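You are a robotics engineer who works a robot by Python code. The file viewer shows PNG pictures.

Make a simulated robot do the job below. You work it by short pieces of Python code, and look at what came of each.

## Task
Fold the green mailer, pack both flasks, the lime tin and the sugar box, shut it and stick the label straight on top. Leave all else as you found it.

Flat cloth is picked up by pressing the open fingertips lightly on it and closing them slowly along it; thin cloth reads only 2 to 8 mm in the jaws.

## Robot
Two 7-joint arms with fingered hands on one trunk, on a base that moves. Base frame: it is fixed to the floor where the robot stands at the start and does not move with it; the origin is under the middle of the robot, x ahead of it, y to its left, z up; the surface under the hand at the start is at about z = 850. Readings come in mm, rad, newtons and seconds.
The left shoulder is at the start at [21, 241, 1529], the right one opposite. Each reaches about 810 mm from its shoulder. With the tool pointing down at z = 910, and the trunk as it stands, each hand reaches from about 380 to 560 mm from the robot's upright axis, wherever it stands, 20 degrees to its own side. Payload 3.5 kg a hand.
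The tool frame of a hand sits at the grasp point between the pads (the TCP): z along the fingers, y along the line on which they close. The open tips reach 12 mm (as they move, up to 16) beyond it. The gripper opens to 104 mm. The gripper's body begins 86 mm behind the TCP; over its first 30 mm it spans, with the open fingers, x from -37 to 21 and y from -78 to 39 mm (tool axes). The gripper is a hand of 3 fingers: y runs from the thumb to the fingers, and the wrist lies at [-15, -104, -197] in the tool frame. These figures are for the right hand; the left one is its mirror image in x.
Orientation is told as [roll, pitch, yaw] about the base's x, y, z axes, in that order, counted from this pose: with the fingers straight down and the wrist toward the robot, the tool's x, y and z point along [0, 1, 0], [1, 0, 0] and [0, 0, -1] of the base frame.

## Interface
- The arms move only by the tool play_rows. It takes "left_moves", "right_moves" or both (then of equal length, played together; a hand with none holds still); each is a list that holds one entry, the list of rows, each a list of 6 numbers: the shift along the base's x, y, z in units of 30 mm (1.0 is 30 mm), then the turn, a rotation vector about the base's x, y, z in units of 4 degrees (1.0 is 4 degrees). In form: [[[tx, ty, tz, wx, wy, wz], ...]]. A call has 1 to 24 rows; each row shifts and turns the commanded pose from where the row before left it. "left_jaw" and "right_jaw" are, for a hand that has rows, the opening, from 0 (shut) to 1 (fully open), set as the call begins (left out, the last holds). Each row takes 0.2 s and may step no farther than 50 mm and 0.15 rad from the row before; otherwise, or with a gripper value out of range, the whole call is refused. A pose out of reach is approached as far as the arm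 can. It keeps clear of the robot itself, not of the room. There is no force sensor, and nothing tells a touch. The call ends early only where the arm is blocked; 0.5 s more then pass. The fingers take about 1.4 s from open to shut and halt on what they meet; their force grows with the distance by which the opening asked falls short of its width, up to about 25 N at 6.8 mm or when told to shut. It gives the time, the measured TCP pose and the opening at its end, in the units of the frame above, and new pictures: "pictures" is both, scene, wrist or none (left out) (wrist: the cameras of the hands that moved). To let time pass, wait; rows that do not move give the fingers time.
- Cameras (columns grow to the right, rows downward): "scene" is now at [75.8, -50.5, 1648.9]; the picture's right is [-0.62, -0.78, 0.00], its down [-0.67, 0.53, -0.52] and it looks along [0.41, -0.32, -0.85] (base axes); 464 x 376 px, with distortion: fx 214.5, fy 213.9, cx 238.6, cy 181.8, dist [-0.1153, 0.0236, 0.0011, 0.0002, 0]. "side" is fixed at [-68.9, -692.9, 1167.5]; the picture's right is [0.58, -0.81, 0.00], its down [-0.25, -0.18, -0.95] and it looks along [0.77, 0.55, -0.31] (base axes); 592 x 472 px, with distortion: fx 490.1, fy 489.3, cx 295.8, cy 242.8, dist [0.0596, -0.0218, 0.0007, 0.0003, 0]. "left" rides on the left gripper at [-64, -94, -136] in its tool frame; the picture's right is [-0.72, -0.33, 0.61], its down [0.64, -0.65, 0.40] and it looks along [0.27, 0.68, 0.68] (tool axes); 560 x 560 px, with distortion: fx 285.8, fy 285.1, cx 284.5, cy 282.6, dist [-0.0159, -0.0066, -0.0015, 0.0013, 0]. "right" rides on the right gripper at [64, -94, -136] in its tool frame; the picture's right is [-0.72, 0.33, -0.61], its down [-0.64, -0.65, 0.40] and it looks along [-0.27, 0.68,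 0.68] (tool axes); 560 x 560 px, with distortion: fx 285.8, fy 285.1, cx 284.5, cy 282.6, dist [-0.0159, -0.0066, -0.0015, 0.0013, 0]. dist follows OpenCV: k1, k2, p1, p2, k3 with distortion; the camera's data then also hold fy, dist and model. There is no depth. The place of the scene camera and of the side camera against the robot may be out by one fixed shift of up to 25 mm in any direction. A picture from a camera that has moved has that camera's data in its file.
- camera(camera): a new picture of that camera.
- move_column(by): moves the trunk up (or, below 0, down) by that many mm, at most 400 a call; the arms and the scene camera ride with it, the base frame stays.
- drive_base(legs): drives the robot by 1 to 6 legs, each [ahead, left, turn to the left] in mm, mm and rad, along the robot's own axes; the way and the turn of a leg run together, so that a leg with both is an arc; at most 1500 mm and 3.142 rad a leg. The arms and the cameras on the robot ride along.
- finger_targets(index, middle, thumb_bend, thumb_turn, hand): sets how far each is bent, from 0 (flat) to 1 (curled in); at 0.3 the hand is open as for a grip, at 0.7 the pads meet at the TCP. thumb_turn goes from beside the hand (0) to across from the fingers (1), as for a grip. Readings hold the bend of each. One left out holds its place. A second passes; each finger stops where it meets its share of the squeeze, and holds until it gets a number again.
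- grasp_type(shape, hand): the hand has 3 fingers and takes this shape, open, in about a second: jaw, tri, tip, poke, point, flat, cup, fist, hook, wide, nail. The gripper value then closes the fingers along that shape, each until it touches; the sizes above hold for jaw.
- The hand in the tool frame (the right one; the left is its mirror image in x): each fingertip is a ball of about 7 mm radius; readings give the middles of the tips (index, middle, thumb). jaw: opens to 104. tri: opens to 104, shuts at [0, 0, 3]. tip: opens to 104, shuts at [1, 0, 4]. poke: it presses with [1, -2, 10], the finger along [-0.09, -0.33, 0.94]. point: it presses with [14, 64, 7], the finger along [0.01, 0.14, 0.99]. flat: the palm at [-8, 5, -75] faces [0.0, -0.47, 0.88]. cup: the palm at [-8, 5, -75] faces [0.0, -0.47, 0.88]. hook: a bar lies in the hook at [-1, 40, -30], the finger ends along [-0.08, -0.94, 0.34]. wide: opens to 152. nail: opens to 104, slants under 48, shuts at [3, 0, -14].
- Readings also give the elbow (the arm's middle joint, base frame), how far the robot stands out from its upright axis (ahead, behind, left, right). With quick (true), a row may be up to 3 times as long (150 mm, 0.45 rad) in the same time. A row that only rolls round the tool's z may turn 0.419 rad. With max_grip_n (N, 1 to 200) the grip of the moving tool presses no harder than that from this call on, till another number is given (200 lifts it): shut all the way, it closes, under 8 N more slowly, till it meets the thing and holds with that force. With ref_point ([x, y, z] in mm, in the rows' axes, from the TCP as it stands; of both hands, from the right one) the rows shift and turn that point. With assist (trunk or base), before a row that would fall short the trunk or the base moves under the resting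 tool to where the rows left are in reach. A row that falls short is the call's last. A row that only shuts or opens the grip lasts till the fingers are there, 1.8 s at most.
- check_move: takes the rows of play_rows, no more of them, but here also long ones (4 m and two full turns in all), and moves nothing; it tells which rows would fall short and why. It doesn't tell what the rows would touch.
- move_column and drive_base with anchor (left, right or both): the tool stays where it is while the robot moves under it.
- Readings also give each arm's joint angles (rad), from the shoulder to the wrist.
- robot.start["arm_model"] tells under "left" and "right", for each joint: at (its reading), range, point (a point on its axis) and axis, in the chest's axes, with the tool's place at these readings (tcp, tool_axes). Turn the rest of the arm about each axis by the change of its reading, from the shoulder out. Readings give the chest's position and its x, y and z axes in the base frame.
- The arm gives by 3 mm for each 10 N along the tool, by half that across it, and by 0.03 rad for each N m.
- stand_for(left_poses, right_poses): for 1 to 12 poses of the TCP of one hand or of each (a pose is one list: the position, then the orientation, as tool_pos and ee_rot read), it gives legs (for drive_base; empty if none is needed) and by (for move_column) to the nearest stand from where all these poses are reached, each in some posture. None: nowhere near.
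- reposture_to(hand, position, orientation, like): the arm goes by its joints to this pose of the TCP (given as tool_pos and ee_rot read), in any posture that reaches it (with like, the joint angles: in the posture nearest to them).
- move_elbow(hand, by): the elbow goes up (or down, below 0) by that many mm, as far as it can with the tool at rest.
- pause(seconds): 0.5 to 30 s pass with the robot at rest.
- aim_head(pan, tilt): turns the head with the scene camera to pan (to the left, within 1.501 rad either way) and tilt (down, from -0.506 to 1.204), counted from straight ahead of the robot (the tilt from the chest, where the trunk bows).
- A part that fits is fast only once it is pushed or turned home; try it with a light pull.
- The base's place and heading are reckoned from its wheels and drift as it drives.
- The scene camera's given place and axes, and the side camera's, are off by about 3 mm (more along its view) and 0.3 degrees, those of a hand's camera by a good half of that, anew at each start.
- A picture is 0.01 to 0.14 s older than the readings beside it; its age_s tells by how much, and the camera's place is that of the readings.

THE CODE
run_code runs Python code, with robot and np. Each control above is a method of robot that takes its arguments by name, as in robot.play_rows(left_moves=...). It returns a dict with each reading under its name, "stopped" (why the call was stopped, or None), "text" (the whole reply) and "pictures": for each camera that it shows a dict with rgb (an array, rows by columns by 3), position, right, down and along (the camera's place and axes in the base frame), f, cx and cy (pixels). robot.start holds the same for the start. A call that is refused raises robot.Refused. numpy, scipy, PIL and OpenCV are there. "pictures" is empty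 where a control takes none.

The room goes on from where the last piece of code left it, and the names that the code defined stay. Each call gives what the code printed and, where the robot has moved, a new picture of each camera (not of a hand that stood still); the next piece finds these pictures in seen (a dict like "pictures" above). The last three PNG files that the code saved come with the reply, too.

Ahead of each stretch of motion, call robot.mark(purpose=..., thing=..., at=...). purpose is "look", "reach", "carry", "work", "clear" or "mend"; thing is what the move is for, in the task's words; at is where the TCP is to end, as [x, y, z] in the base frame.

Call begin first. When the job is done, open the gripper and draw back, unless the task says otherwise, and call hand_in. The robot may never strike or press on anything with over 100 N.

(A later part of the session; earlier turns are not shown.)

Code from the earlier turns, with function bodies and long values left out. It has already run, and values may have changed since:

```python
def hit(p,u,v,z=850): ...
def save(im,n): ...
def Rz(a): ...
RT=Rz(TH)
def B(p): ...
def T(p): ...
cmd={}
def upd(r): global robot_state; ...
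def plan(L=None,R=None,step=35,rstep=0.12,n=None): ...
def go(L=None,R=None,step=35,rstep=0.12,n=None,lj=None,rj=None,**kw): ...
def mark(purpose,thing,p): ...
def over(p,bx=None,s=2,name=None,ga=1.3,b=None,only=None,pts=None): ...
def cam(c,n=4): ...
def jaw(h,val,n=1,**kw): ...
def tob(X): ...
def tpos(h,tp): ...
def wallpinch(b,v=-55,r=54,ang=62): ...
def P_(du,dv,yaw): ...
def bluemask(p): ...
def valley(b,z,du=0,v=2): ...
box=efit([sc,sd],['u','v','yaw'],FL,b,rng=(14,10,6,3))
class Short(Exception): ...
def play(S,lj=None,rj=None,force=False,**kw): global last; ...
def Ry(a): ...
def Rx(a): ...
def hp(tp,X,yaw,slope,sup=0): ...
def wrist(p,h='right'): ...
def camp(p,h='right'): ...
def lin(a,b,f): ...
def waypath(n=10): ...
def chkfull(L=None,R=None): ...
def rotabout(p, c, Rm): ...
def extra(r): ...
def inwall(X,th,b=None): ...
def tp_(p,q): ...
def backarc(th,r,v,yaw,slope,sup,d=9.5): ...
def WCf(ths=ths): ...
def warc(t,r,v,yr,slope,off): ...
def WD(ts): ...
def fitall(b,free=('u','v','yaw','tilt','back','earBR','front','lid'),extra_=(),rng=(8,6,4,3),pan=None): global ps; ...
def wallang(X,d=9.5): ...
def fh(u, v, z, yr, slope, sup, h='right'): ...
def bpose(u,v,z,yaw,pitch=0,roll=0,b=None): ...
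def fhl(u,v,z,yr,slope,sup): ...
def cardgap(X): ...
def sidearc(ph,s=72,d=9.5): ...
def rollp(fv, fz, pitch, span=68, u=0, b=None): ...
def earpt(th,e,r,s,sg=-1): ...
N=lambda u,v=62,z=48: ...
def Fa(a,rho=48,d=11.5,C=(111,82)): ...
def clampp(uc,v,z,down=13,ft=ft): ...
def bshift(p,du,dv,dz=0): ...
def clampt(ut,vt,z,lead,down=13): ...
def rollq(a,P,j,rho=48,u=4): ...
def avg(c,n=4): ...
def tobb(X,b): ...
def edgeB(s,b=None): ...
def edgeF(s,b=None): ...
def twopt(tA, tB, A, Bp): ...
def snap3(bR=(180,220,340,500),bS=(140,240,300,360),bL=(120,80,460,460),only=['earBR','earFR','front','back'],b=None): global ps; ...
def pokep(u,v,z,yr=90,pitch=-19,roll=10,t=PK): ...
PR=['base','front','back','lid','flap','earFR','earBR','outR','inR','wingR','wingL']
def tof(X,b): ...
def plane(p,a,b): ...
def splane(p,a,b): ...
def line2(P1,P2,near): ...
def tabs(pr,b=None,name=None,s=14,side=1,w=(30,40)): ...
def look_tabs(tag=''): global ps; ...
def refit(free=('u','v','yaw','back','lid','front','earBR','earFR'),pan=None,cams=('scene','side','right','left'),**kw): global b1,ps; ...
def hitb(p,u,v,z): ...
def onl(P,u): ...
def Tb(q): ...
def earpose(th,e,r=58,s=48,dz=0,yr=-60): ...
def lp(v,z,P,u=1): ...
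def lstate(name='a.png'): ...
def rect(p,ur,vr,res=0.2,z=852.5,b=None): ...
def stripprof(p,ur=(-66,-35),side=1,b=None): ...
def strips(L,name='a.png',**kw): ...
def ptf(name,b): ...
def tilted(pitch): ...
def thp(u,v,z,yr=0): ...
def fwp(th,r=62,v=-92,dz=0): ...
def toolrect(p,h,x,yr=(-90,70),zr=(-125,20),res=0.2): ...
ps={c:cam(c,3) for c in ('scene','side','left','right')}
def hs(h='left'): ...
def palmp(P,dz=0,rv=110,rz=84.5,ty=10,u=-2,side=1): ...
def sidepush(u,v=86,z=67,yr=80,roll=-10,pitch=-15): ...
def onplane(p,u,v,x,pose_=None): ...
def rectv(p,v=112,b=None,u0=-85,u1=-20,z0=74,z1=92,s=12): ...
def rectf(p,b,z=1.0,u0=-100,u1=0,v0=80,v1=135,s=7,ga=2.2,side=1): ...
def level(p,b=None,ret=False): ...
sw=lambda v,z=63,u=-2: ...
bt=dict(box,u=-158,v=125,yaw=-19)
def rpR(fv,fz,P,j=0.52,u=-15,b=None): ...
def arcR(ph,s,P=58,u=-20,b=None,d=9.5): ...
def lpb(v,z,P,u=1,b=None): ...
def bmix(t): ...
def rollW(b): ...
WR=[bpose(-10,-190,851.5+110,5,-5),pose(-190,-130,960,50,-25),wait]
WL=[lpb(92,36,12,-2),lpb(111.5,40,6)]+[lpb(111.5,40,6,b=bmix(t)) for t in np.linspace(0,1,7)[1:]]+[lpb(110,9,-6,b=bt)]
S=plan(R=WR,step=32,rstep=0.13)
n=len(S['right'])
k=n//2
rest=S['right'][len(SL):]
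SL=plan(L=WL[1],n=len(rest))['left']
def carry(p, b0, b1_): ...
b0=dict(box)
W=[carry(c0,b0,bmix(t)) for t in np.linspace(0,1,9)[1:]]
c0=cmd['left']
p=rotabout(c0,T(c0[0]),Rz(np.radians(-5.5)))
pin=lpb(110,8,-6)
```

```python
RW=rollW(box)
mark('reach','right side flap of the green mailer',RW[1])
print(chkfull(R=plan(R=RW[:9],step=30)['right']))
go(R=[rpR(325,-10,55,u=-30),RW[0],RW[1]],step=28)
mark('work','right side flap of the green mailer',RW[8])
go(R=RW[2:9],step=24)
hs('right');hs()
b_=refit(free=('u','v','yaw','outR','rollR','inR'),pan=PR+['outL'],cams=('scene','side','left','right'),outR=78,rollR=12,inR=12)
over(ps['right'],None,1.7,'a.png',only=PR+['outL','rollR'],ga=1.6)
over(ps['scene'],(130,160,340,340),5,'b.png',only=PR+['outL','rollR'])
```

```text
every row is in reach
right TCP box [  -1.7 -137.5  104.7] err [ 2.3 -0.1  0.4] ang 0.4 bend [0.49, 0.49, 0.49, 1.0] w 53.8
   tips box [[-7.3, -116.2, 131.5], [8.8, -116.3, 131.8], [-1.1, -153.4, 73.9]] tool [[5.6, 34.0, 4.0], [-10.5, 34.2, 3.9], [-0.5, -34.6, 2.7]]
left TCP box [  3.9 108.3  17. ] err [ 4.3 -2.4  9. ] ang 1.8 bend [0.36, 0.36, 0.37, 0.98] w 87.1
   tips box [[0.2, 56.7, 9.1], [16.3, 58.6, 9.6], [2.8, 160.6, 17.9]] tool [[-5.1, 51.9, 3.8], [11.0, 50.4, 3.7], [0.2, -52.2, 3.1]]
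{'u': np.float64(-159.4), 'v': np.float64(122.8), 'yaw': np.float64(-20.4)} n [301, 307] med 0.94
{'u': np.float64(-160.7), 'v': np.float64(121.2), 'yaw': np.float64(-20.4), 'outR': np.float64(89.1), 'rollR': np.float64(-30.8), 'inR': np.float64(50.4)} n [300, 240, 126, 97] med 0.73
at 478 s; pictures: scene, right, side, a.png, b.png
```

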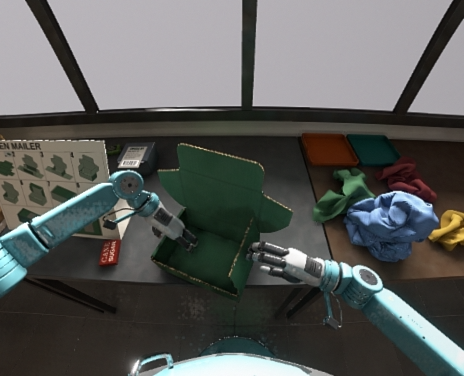

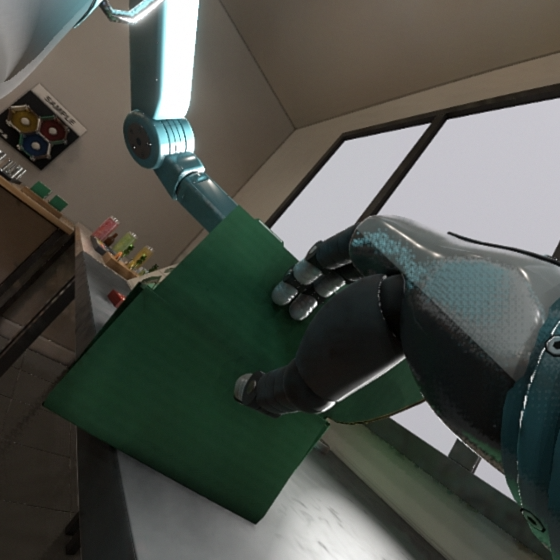

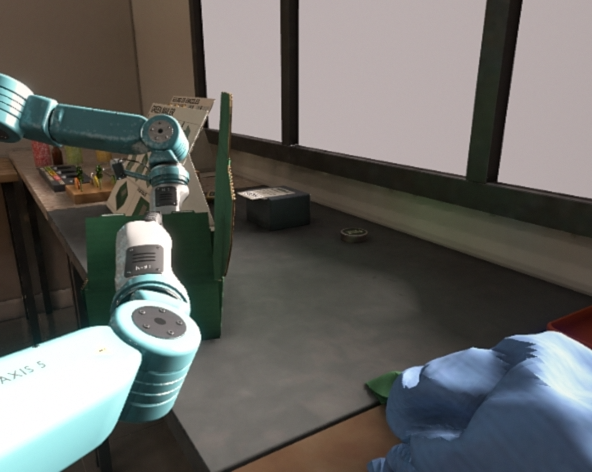

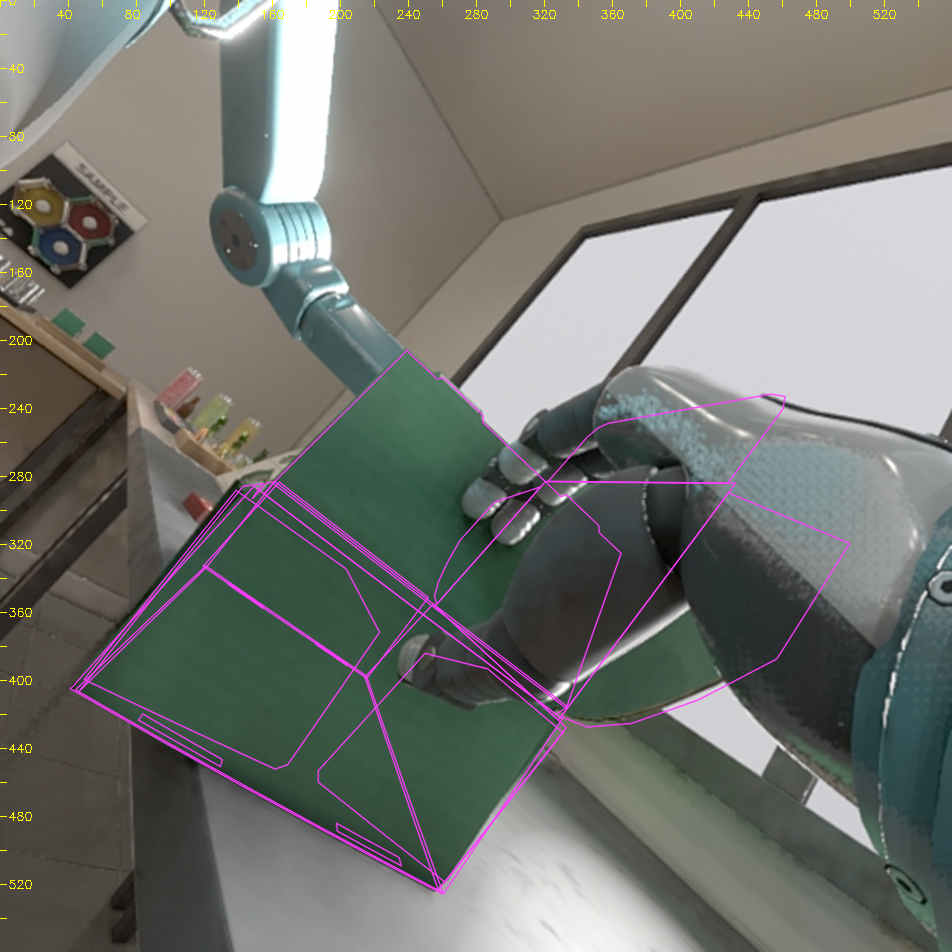

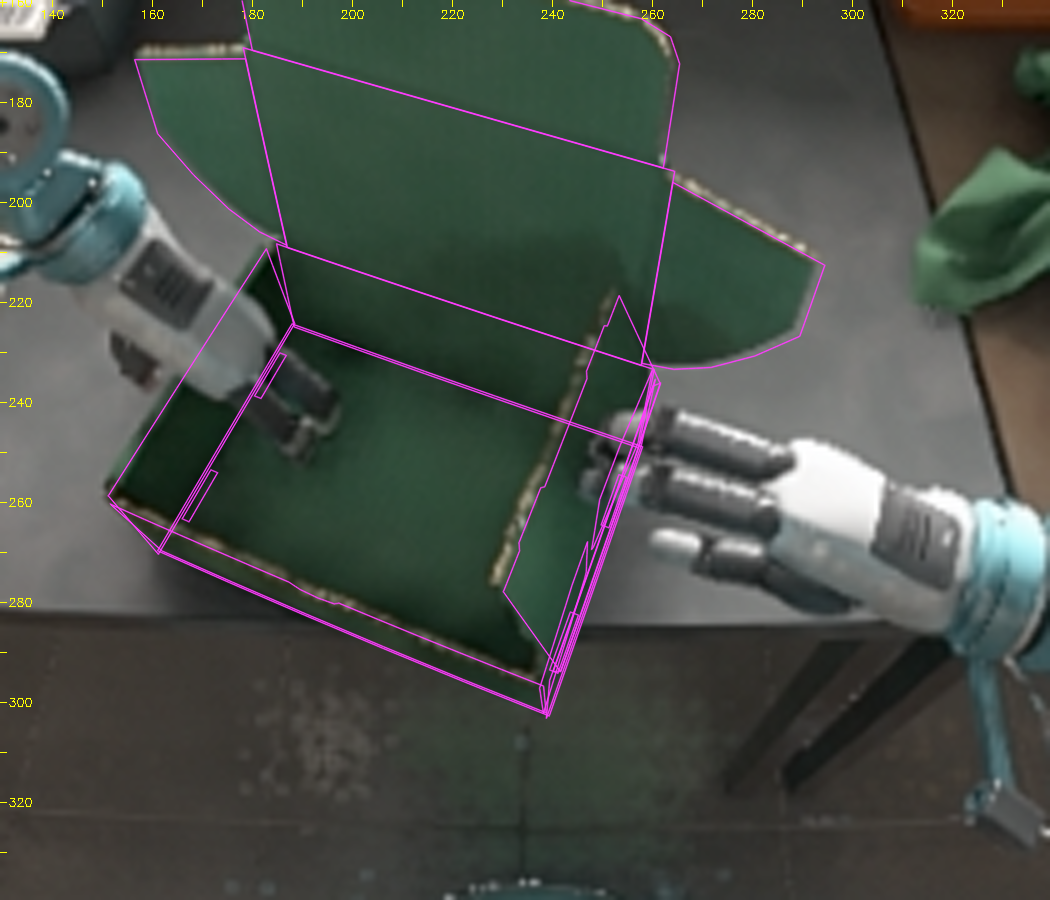

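```python
box.update(rollR=10,inR=12)
b_=refit(free=('u','v','yaw','outR','inR','front','back','earFR','earBR'),pan=PR+['outL'],cams=('scene','side','left','right'))
over(ps['left'],(80,0,420,330),3,'a.png',only=PR+['outL','rollR'],ga=1.8)
hs('right');hs()
```

```text
{'u': np.float64(-160.1), 'v': np.float64(120.2), 'yaw': np.float64(-20.3), 'back': np.float64(84.2)} n [360, 310] med 0.94
{'u': np.float64(-160.5), 'v': np.float64(121.0), 'yaw': np.float64(-20.6), 'outR': np.float64(86.2), 'inR': np.float64(13.3), 'front': np.float64(86.9), 'back': np.float64(84.0), 'earFR': np.float64(87.6), 'earBR': np.float64(97.0)} n [317, 229, 141, 94] med 0.66
right TCP box [  -3.1 -131.3  104.7] err [ 2.3 -0.1  0.4] ang 0.4 bend [0.49, 0.49, 0.49, 1.0] w 53.8
   tips box [[-8.7, -110.0, 131.5], [7.4, -110.0, 131.8], [-2.6, -147.2, 73.9]] tool [[5.6, 34.0, 4.0], [-10.5, 34.2, 3.9], [-0.5, -34.6, 2.7]]
left TCP box [  3.7 114.5  17. ] err [ 4.3 -2.5  9. ] ang 1.8 bend [0.36, 0.36, 0.37, 0.98] w 87.1
   tips box [[-0.3, 63.0, 9.1], [15.8, 64.8, 9.6], [2.8, 166.8, 17.9]] tool [[-5.1, 51.9, 3.8], [11.0, 50.4, 3.7], [0.2, -52.2, 3.1]]
at 478 s; pictures: a.png
```

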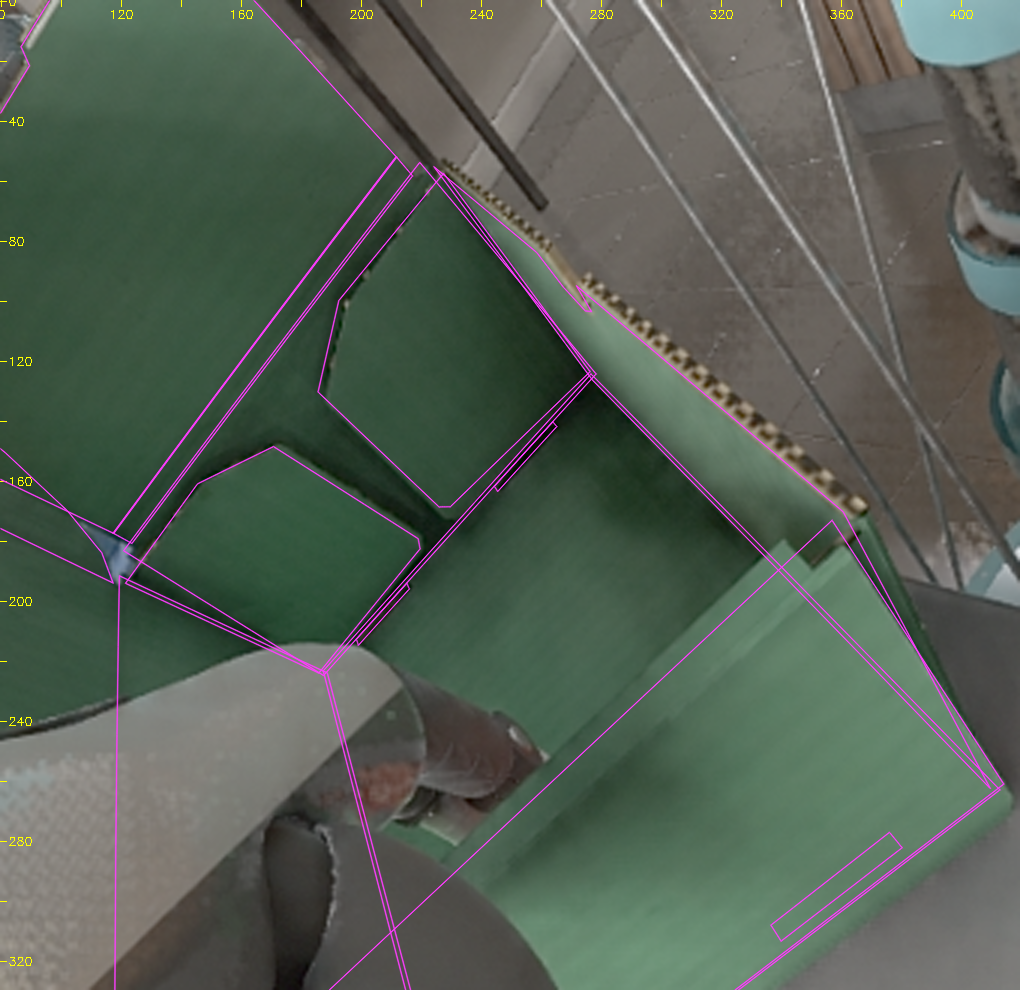

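```python
RW=rollW(box)
mark('work','right inner wall of the green mailer',RW[-1])
print(chkfull(R=plan(R=RW[9:],step=18,rstep=0.1)['right']))
go(R=RW[9:],step=16,rstep=0.09)
hs('right');hs()
b_=refit(free=('u','v','yaw','outR','inR','front','back'),pan=PR+['outL'],cams=('scene','side','left','right'),rollR=58,inR=60,outR=90)
over(ps['left'],(80,0,420,330),3,'a.png',only=PR+['outL','rollR'],ga=1.8)
```

```text
every row is in reach
right TCP box [  1.4 -96.8  64.3] err [ 5.4  1.  -0.5] ang 0.4 bend [0.49, 0.5, 0.49, 1.0] w 54.1
   tips box [[-4.1, -62.7, 67.6], [11.5, -62.7, 68.3], [1.9, -130.0, 54.3]] tool [[5.6, 34.0, 4.0], [-10.0, 34.2, 3.4], [-0.5, -34.6, 2.7]]
left TCP box [  3.4 114.6  17.1] err [ 4.1 -2.4  9.1] ang 1.8 bend [0.36, 0.36, 0.37, 0.98] w 87.4
   tips box [[-0.6, 63.1, 9.2], [15.4, 64.8, 9.7], [2.7, 166.9, 18.0]] tool [[-5.1, 51.9, 3.8], [11.0, 50.4, 3.7], [0.2, -52.2, 3.1]]
{'u': np.float64(-160.6), 'v': np.float64(120.4), 'yaw': np.float64(-20.4), 'back': np.float64(84.5)} n [340, 326] med 0.79
{'u': np.float64(-160.1), 'v': np.float64(121.0), 'yaw': np.float64(-20.7), 'outR': np.float64(93.4), 'inR': np.float64(59.4), 'front': np.float64(86.8), 'back': np.float64(84.3)} n [293, 284, 162, 156] med 0.73
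at 481 s; pictures: scene, right, side, a.png
```

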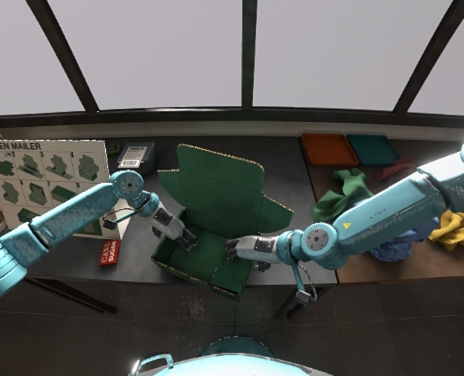

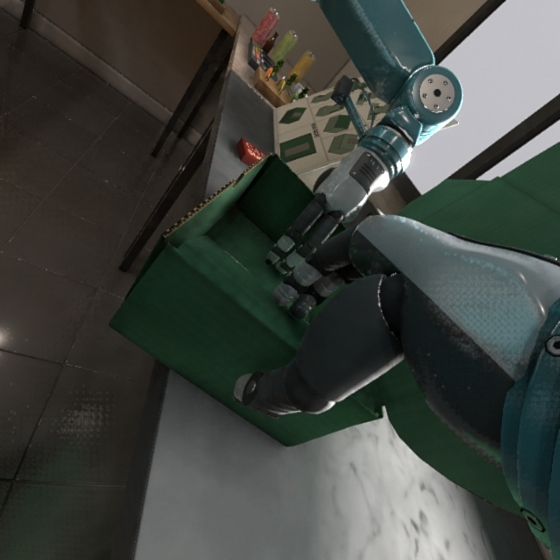

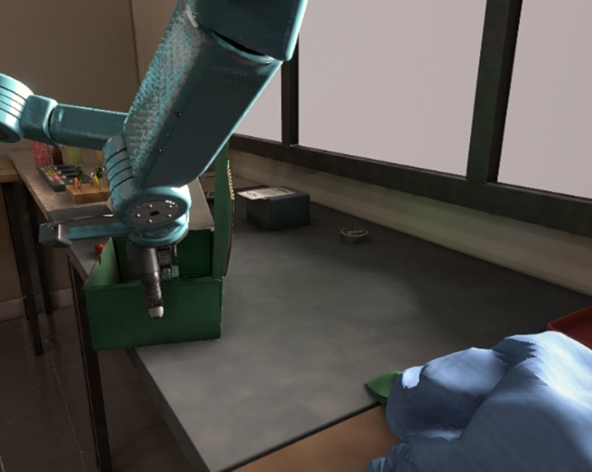

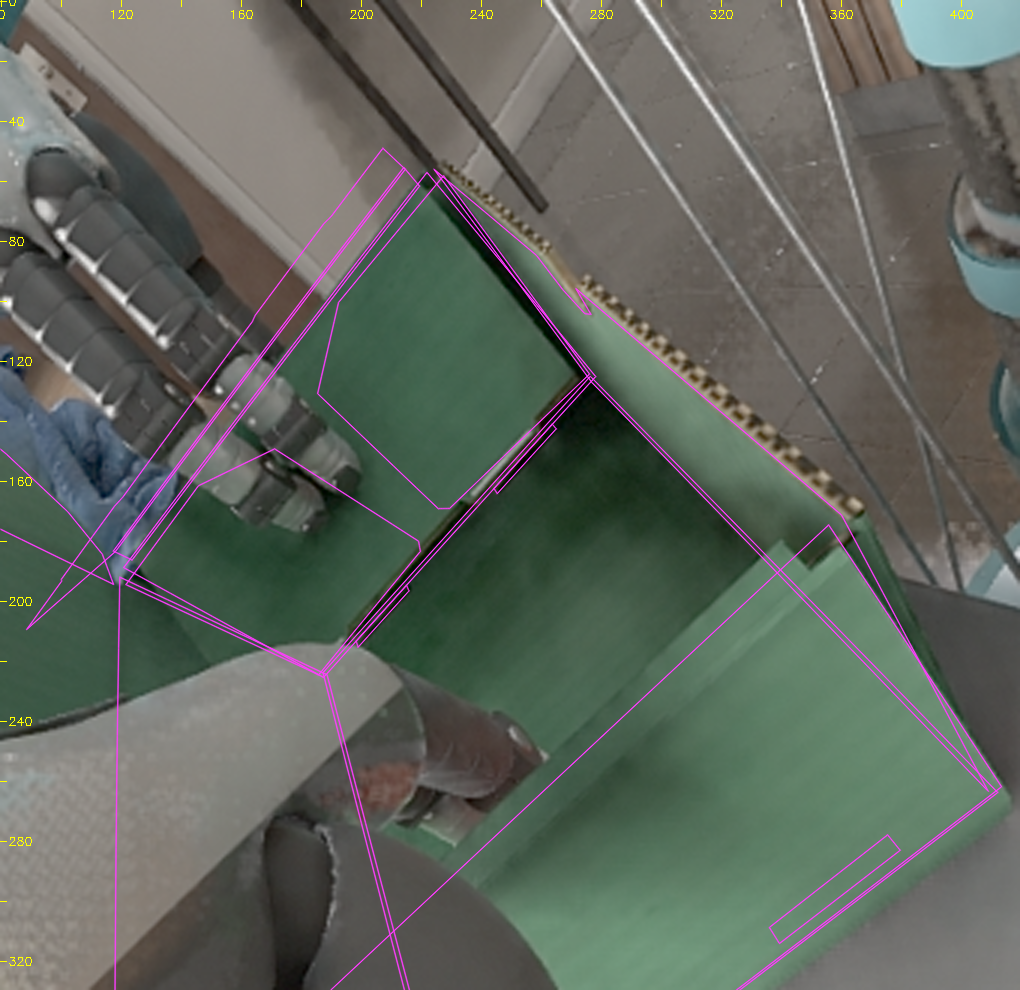

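```python
hov=palmp(24,-0.5,ty=10,u=-5,side=-1)
mark('work','right inner wall of the green mailer',hov)
r=upd(robot.finger_targets(hand='right',thumb_bend=0.0,thumb_turn=0.68))
r=upd(robot.finger_targets(hand='right',index=0.69,middle=0.69))
hs('right')
W=[bpose(-5,-96,851.5+42,90,-17),hov]
print(chkfull(R=W))
go(R=W,step=12,max_grip_n=25)
hs('right');hs()
b_=refit(free=('u','v','yaw','front','back'),pan=['base','front','back','lid','flap','wingR','wingL','outL','outR'],cams=('scene','side','left','right'),rollR=75,inR=85,outR=90)
over(ps['left'],(140,40,330,240),5,'a.png',only=['base'],ga=2.0)
hs('right')
```

```text
right TCP box [ -0.6 -96.9  63.3] err [ 3.7  1.  -1.5] ang 0.4 bend [0.54, 0.52, 0.03, 0.67] w 98.3
   tips box [[-7.9, -69.4, 63.9], [11.7, -68.5, 63.1], [-47.8, -176.1, 62.7]] tool [[7.4, 27.0, 5.3], [-12.2, 27.7, 6.3], [47.0, -77.6, -16.5]]
every row is in reach
right TCP box [ -2.4 -88.4  12.6] err [ 2.6  1.4 -1.3] ang 0.3 bend [0.57, 0.56, 0.0, 0.67] w 97.4
   tips box [[-9.4, -64.4, 17.7], [8.9, -65.0, 15.3], [-51.6, -167.1, -3.0]] tool [[6.9, 24.0, 5.0], [-11.4, 22.4, 7.0], [49.4, -78.1, -17.7]]
left TCP box [  1.7 115.5  17. ] err [ 2.8 -1.4  9. ] ang 1.7 bend [0.36, 0.36, 0.37, 0.98] w 87.3
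   tips box [[-2.2, 64.0, 9.2], [13.2, 64.0, 9.3], [0.8, 167.8, 17.9]] tool [[-5.1, 51.9, 3.8], [10.3, 52.2, 3.8], [0.2, -52.2, 3.1]]
{'u': np.float64(-160.1), 'v': np.float64(121.3), 'yaw': np.float64(-20.1), 'back': np.float64(83.8)} n [296, 171] med 0.8
{'u': np.float64(-160.3), 'v': np.float64(120.8), 'yaw': np.float64(-20.6), 'front': np.float64(86.9), 'back': np.float64(84.3)} n [261, 137, 101, 102] med 0.67
right TCP box [ -2.3 -88.2  12.6] err [ 2.6  1.4 -1.3] ang 0.3 bend [0.57, 0.56, 0.0, 0.67] w 97.4
   tips box [[-9.3, -64.2, 17.7], [9.0, -64.8, 15.3], [-51.5, -166.9, -3.0]] tool [[6.9, 24.0, 5.0], [-11.4, 22.4, 7.0], [49.4, -78.1, -17.7]]
at 485 s; pictures: scene, right, side, a.png
```

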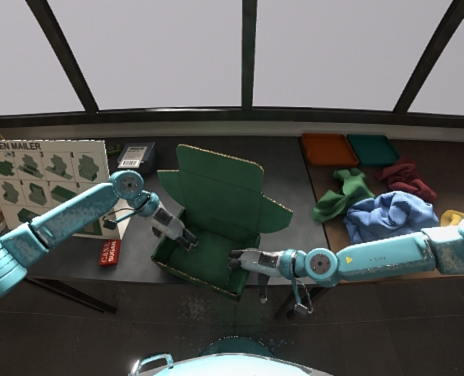

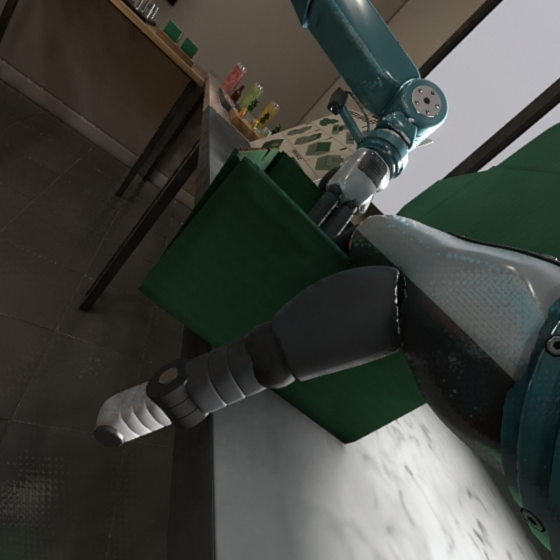

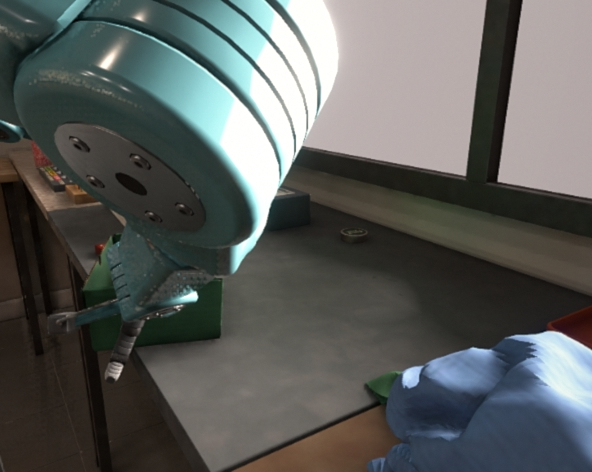

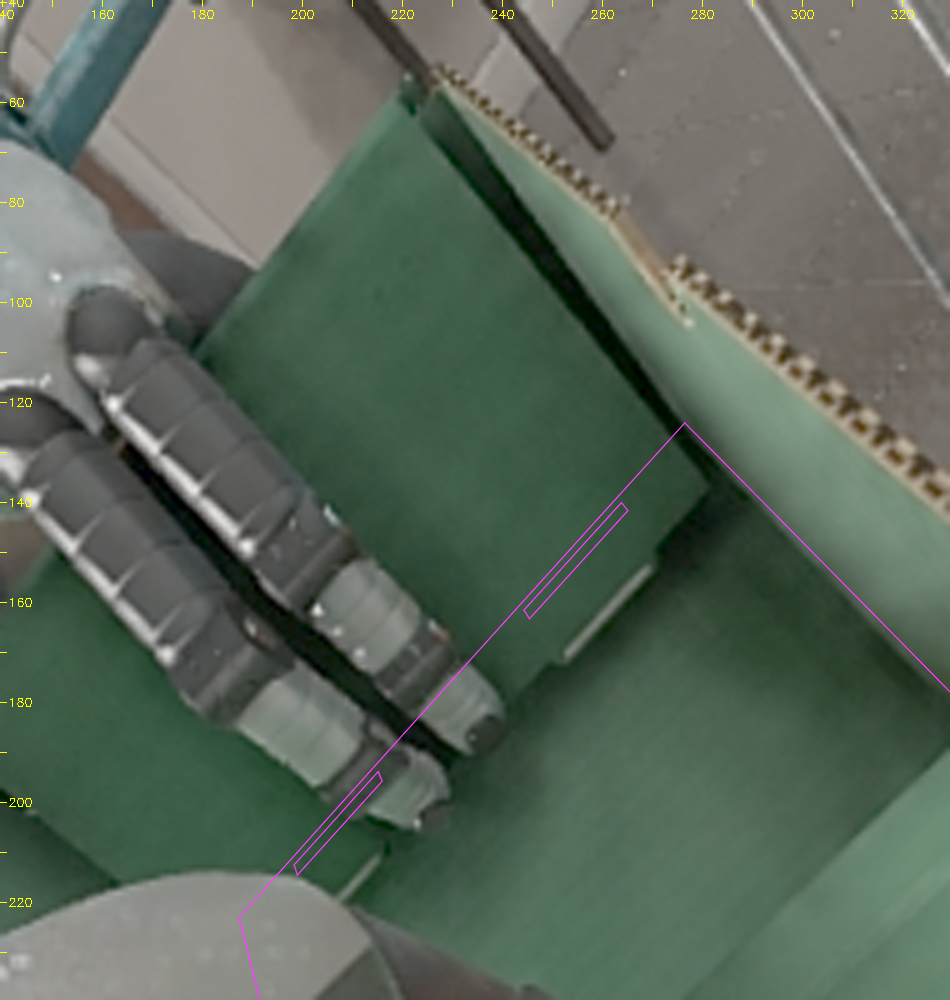

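```python
r=upd(robot.finger_targets(hand='right',index=0.88,middle=0.88))
hs('right');print(r['text'][:1500])
pl=cam('left',4)
over(pl,(140,40,330,240),5,'a.png',only=['base'],ga=2.0)
```

```text
right TCP box [ -1.2 -87.2  12.1] err [ 3.7  2.4 -1.8] ang 0.2 bend [0.75, 0.67, 0.0, 0.67] w 73.1
   tips box [[-7.1, -91.5, 14.3], [9.2, -76.7, 12.3], [-50.5, -165.8, -3.5]] tool [[5.9, -3.1, -3.8], [-10.4, 9.6, 4.1], [49.4, -78.1, -17.7]]
t: 486.2
left_tool_pos: [446.0, -78.9, 866.0]
left_ee_rot: [0.01, 0.072, -2.299]
left_width: 89.9
left_shape: jaw
left_bend: [0.36, 0.31, 0.37, 0.98]
left_fingertips: [[-5.1, 51.9, 3.8], [11.0, 57.6, 3.7], [0.2, -52.2, 3.1]]
left_joint angles: [0.826, 0.648, -1.066, 1.436, 1.529, -1.285, -1.375]
left_elbow: [358.8, 204.1, 1123.1]
right_tool_pos: [307.2, -224.4, 863.6]
right_ee_rot: [-0.004, -0.417, 0.829]
right_width: 73.1
right_shape: fingers
right_bend: [0.75, 0.67, 0.0, 0.67]
right_fingertips: [[5.9, -3.1, -3.8], [-10.4, 9.6, 4.1], [49.4, -78.1, -17.7]]
right_joint angles: [1.108, 0.679, -2.016, 1.862, -0.794, -0.25, 1.784]
right_elbow: [75.9, -557.6, 1160.1]
trunk travel left (down, up): [-394.0, 360.0]
robot x, y, heading: [-6.8, -81.7, -0.383]
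stands out: [513.0, 240.0, 479.0, 482.0]
chest position: [14.4, -92.3, 1299.4]
chest axes: [[0.9266, -0.3704, -0.0641], [0.3712, 0.9286, 0.0], [0.0596, -0.0238, 0.9979]]
head pan, tilt: [0.002, 0.85]
at 486 s; pictures: scene, right, side, a.png
```

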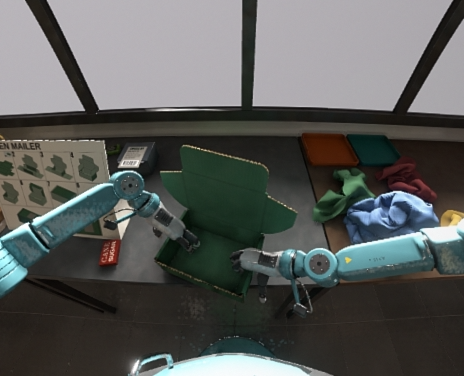

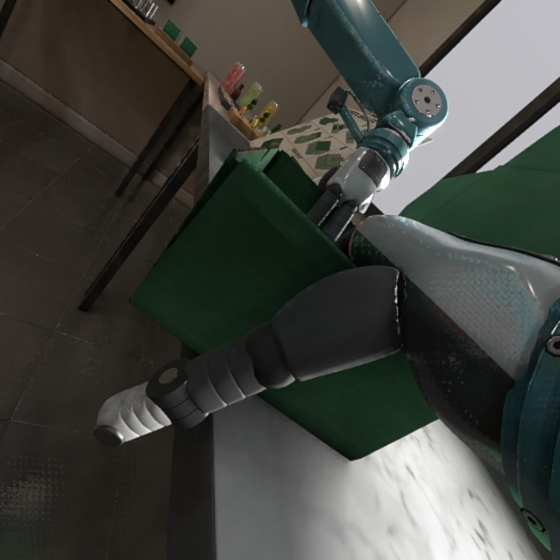

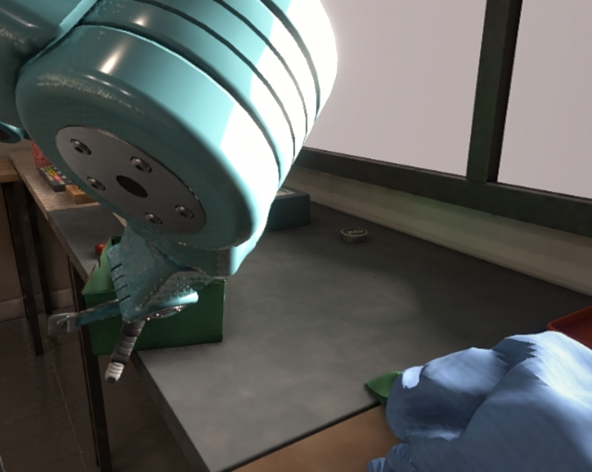

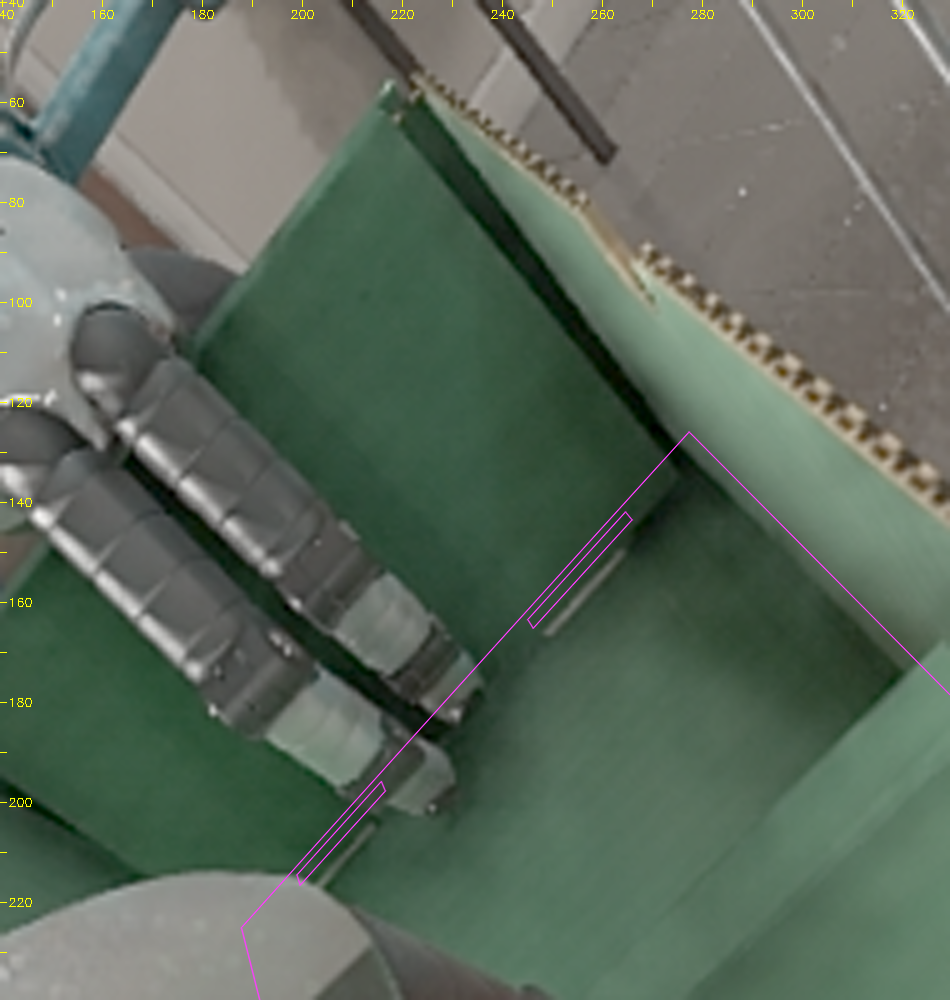

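```python
PS=['base','front','back','lid','flap','wingR','wingL','outL','outR']
b_=refit(free=('u','v','yaw','front','back','outR'),pan=PS,cams=('scene','side','left','right'),v=113)
hs('right');hs()
pl=ps['left']
over(pl,(140,40,330,240),5,'a.png',only=['base','front','outR'],ga=2.0)
for uv in[(264,150),(249,166.5),(214,204)]: print(tobb(T(hit(pl,*uv,853.7)),box).round(1))
def rectvR(p,b=None,**k): return rectv(p,v=-112,b=b,**k)
save(rectvR(ps['right']),'b.png')
over(ps['right'],(110,130,450,470),3,'c.png',only=['base','front','outR'],ga=2.0)
```

```text
{'u': np.float64(-163.0), 'v': np.float64(111.1), 'yaw': np.float64(-19.9), 'back': np.float64(84.7)} n [292, 167] med 0.54
{'u': np.float64(-163.4), 'v': np.float64(110.6), 'yaw': np.float64(-20.0), 'front': np.float64(87.3), 'back': np.float64(84.5), 'outR': np.float64(89.2)} n [275, 154, 95, 91] med 0.52
right TCP box [ -2.8 -76.5  12.1] err [ 3.7  2.3 -1.8] ang 0.2 bend [0.75, 0.67, 0.0, 0.67] w 73.1
   tips box [[-8.7, -80.8, 14.3], [7.7, -66.1, 12.3], [-52.9, -154.6, -3.5]] tool [[5.9, -3.1, -3.8], [-10.4, 9.6, 4.1], [49.4, -78.1, -17.7]]
left TCP box [  2.9 124.5  14.5] err [ 3.2 -3.2  6.5] ang 2.0 bend [0.36, 0.31, 0.37, 0.98] w 89.9
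   tips box [[-1.9, 73.0, 6.9], [14.3, 67.4, 6.8], [2.9, 176.8, 15.2]] tool [[-5.1, 51.9, 3.8], [11.0, 57.6, 3.7], [0.2, -52.2, 3.1]]
[-52.  -86.7   2.2]
[-28.8 -86.7   2.2]
[ 28.9 -88.6   2.2]
at 486 s; pictures: a.png, b.png, c.png
```

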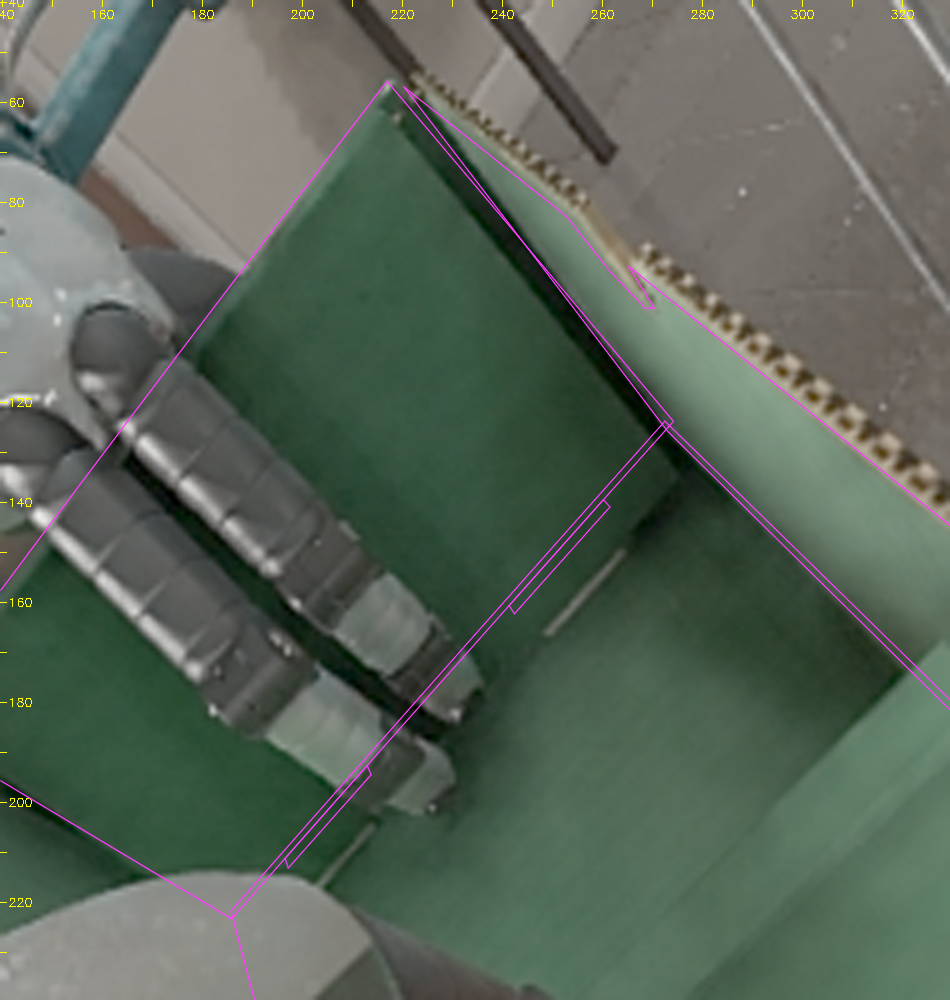

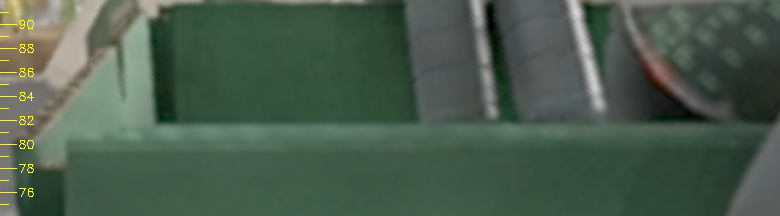

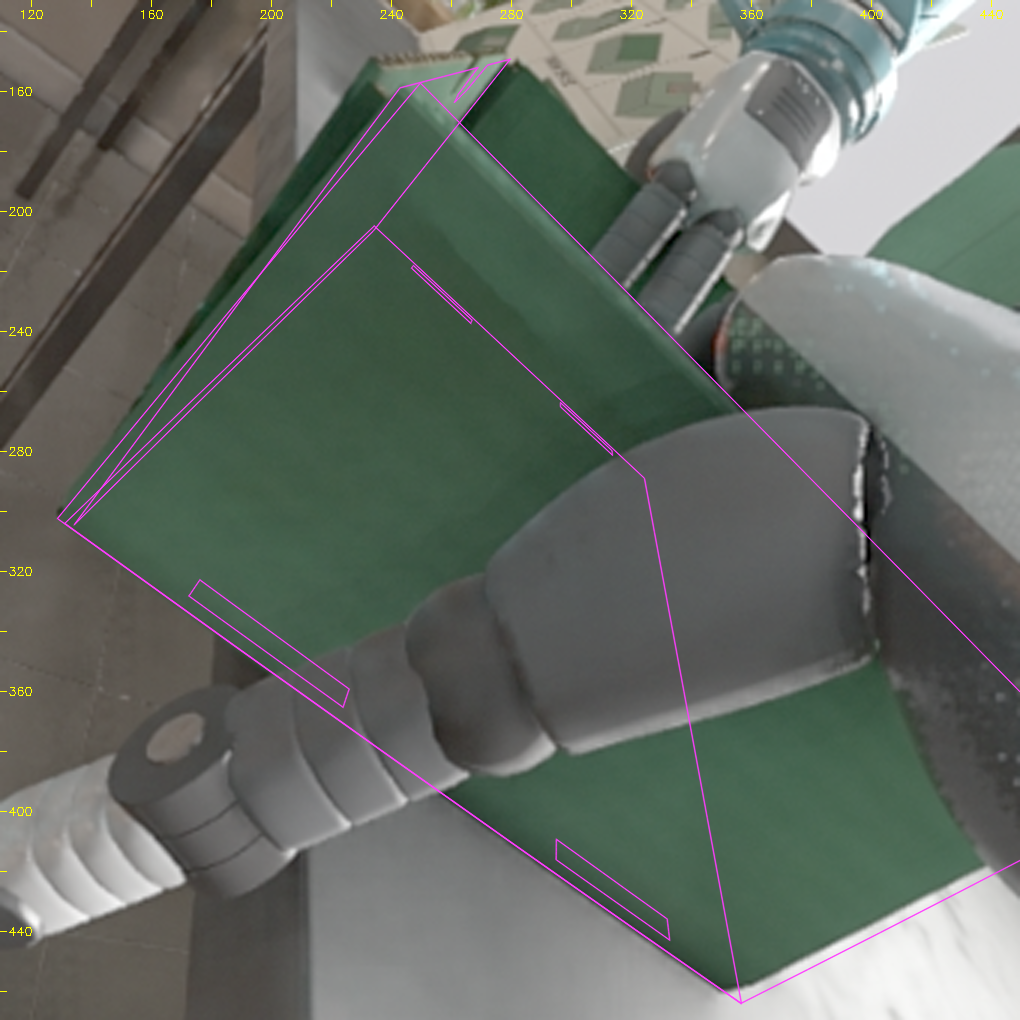

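```python
pa=lpb(110,26,5)
mark('work','green mailer (hold it)',pa)
go(L=[lpb(122,24,-4),pa],n=4,lj=0.45)
jaw('left',0,2,max_grip_n=25);jaw('left',0)
hs()
b_=refit(free=('u','v','yaw','front','back','outR'),pan=PS,cams=('scene','side','left','right'))
hs('right')
over(ps['left'],(140,40,360,260),4.5,'a.png',only=['base'],ga=2.0)
```

```text
left TCP box [  3.5 109.   26. ] err [ 2.5 -1.   0. ] ang 0.5 bend [0.64, 0.63, 0.73, 1.0] w 12.8
   tips box [[-2.0, 92.3, 24.1], [14.0, 91.6, 24.0], [3.4, 110.2, 24.5]] tool [[-5.5, 16.5, 3.3], [10.5, 17.1, 3.6], [-0.1, -1.3, 1.4]]
{'u': np.float64(-166.8), 'v': np.float64(98.7), 'yaw': np.float64(-19.6), 'back': np.float64(84.8)} n [301, 136] med 0.53
{'u': np.float64(-166.2), 'v': np.float64(100.0), 'yaw': np.float64(-19.9), 'front': np.float64(85.8), 'back': np.float64(84.9), 'outR': np.float64(88.4)} n [272, 108, 146, 72] med 0.55
right TCP box [ -4.  -67.3  11.4] err [ 3.6  0.6 -2.5] ang 0.3 bend [0.8, 0.67, 0.0, 0.63] w 68.1
   tips box [[-7.5, -85.7, 17.2], [6.4, -56.9, 11.6], [-60.3, -148.6, 0.1]] tool [[3.3, -14.5, -12.8], [-10.4, 9.6, 4.1], [55.5, -79.3, -23.2]]
at 491 s; pictures: scene, right, left, side, a.png
```

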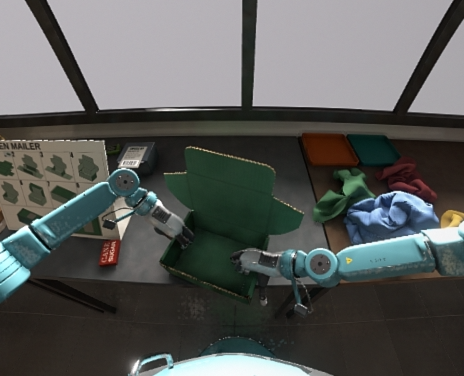

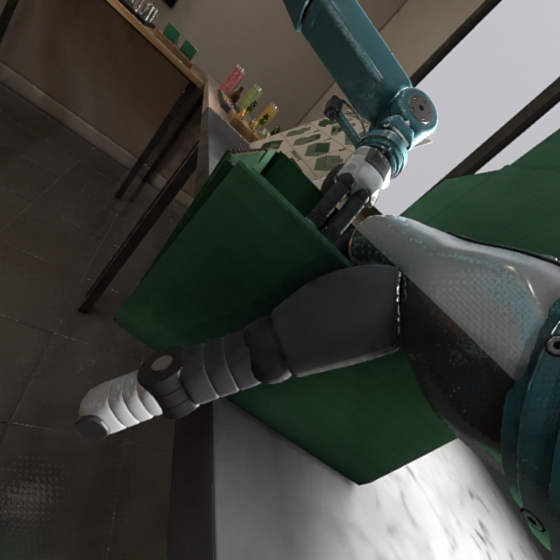

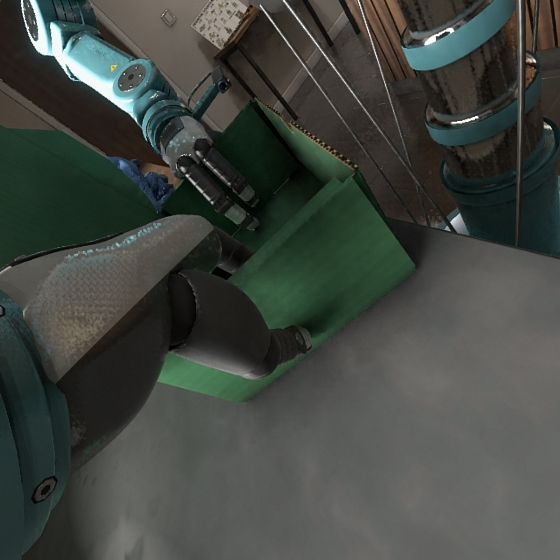

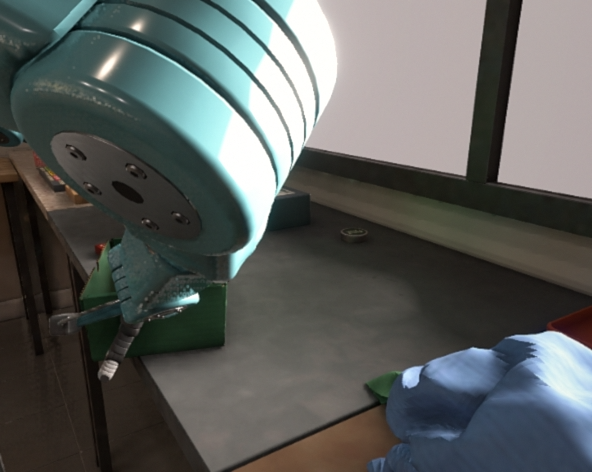

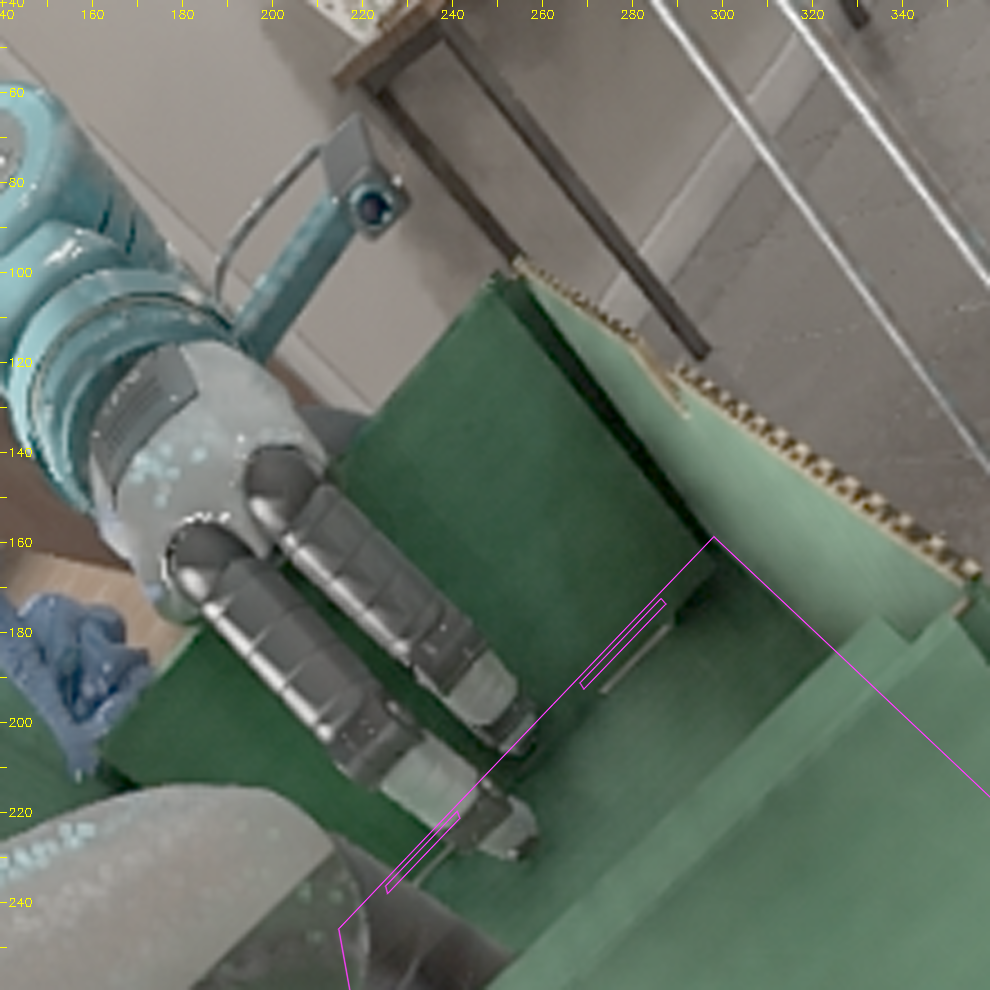

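```python
hov=palmp(24,0,ty=7,u=-7,side=-1)
mark('work','right inner wall of the green mailer',hov)
go(R=hov,n=4)
hs('right')
r=upd(robot.finger_targets(hand='right',index=0.88,middle=0.88))
hs('right');hs()
b_=refit(free=('u','v','yaw','front','back','outR'),pan=PS,cams=('scene','side','left','right'))
hs('right')
over(ps['left'],(190,80,330,260),5.5,'a.png',only=['base'],ga=2.0)
save(rectvR(ps['right']),'b.png')
```

```text
right TCP box [ -2.6 -83.9  13. ] err [ 4.4  2.5 -1.1] ang 0.6 bend [0.79, 0.67, 0.0, 0.62] w 68.0
   tips box [[-7.4, -98.3, 17.4], [7.8, -73.4, 13.3], [-56.4, -161.7, -1.1]] tool [[4.7, -11.3, -10.0], [-10.4, 9.6, 4.1], [53.8, -76.6, -19.6]]
right TCP box [ -2.6 -84.4  14. ] err [ 4.4  2.  -0.1] ang 0.3 bend [0.79, 0.79, 0.02, 0.6] w 69.8
   tips box [[-7.7, -95.8, 22.7], [6.4, -99.7, 20.3], [-58.0, -162.6, 0.6]] tool [[5.1, -6.9, -12.6], [-9.0, -11.4, -12.0], [55.5, -76.8, -20.0]]
left TCP box [  1.9 117.6  27.5] err [ 1.6 -3.4  1.5] ang 0.6 bend [0.63, 0.62, 0.73, 1.0] w 13.7
   tips box [[-4.0, 100.9, 26.6], [12.5, 99.3, 26.5], [1.8, 118.2, 27.3]] tool [[-5.8, 16.6, 2.5], [10.7, 18.0, 2.8], [-0.1, -0.6, 0.1]]
{'u': np.float64(-168.9), 'v': np.float64(96.3), 'yaw': np.float64(-20.1), 'back': np.float64(83.8)} n [296, 121] med 0.73
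{'u': np.float64(-168.3), 'v': np.float64(96.6), 'yaw': np.float64(-20.5), 'front': np.float64(86.2), 'back': np.float64(83.8), 'outR': np.float64(86.9)} n [273, 97, 163, 87] med 0.55
right TCP box [ -0.8 -80.5  14. ] err [ 4.4  2.  -0.1] ang 0.3 bend [0.79, 0.79, 0.02, 0.6] w 69.8
   tips box [[-5.9, -92.0, 22.7], [8.3, -95.7, 20.3], [-55.4, -159.4, 0.6]] tool [[5.1, -6.9, -12.6], [-9.0, -11.4, -12.0], [55.5, -76.8, -20.0]]
at 494 s; pictures: scene, right, side, a.png, b.png
```

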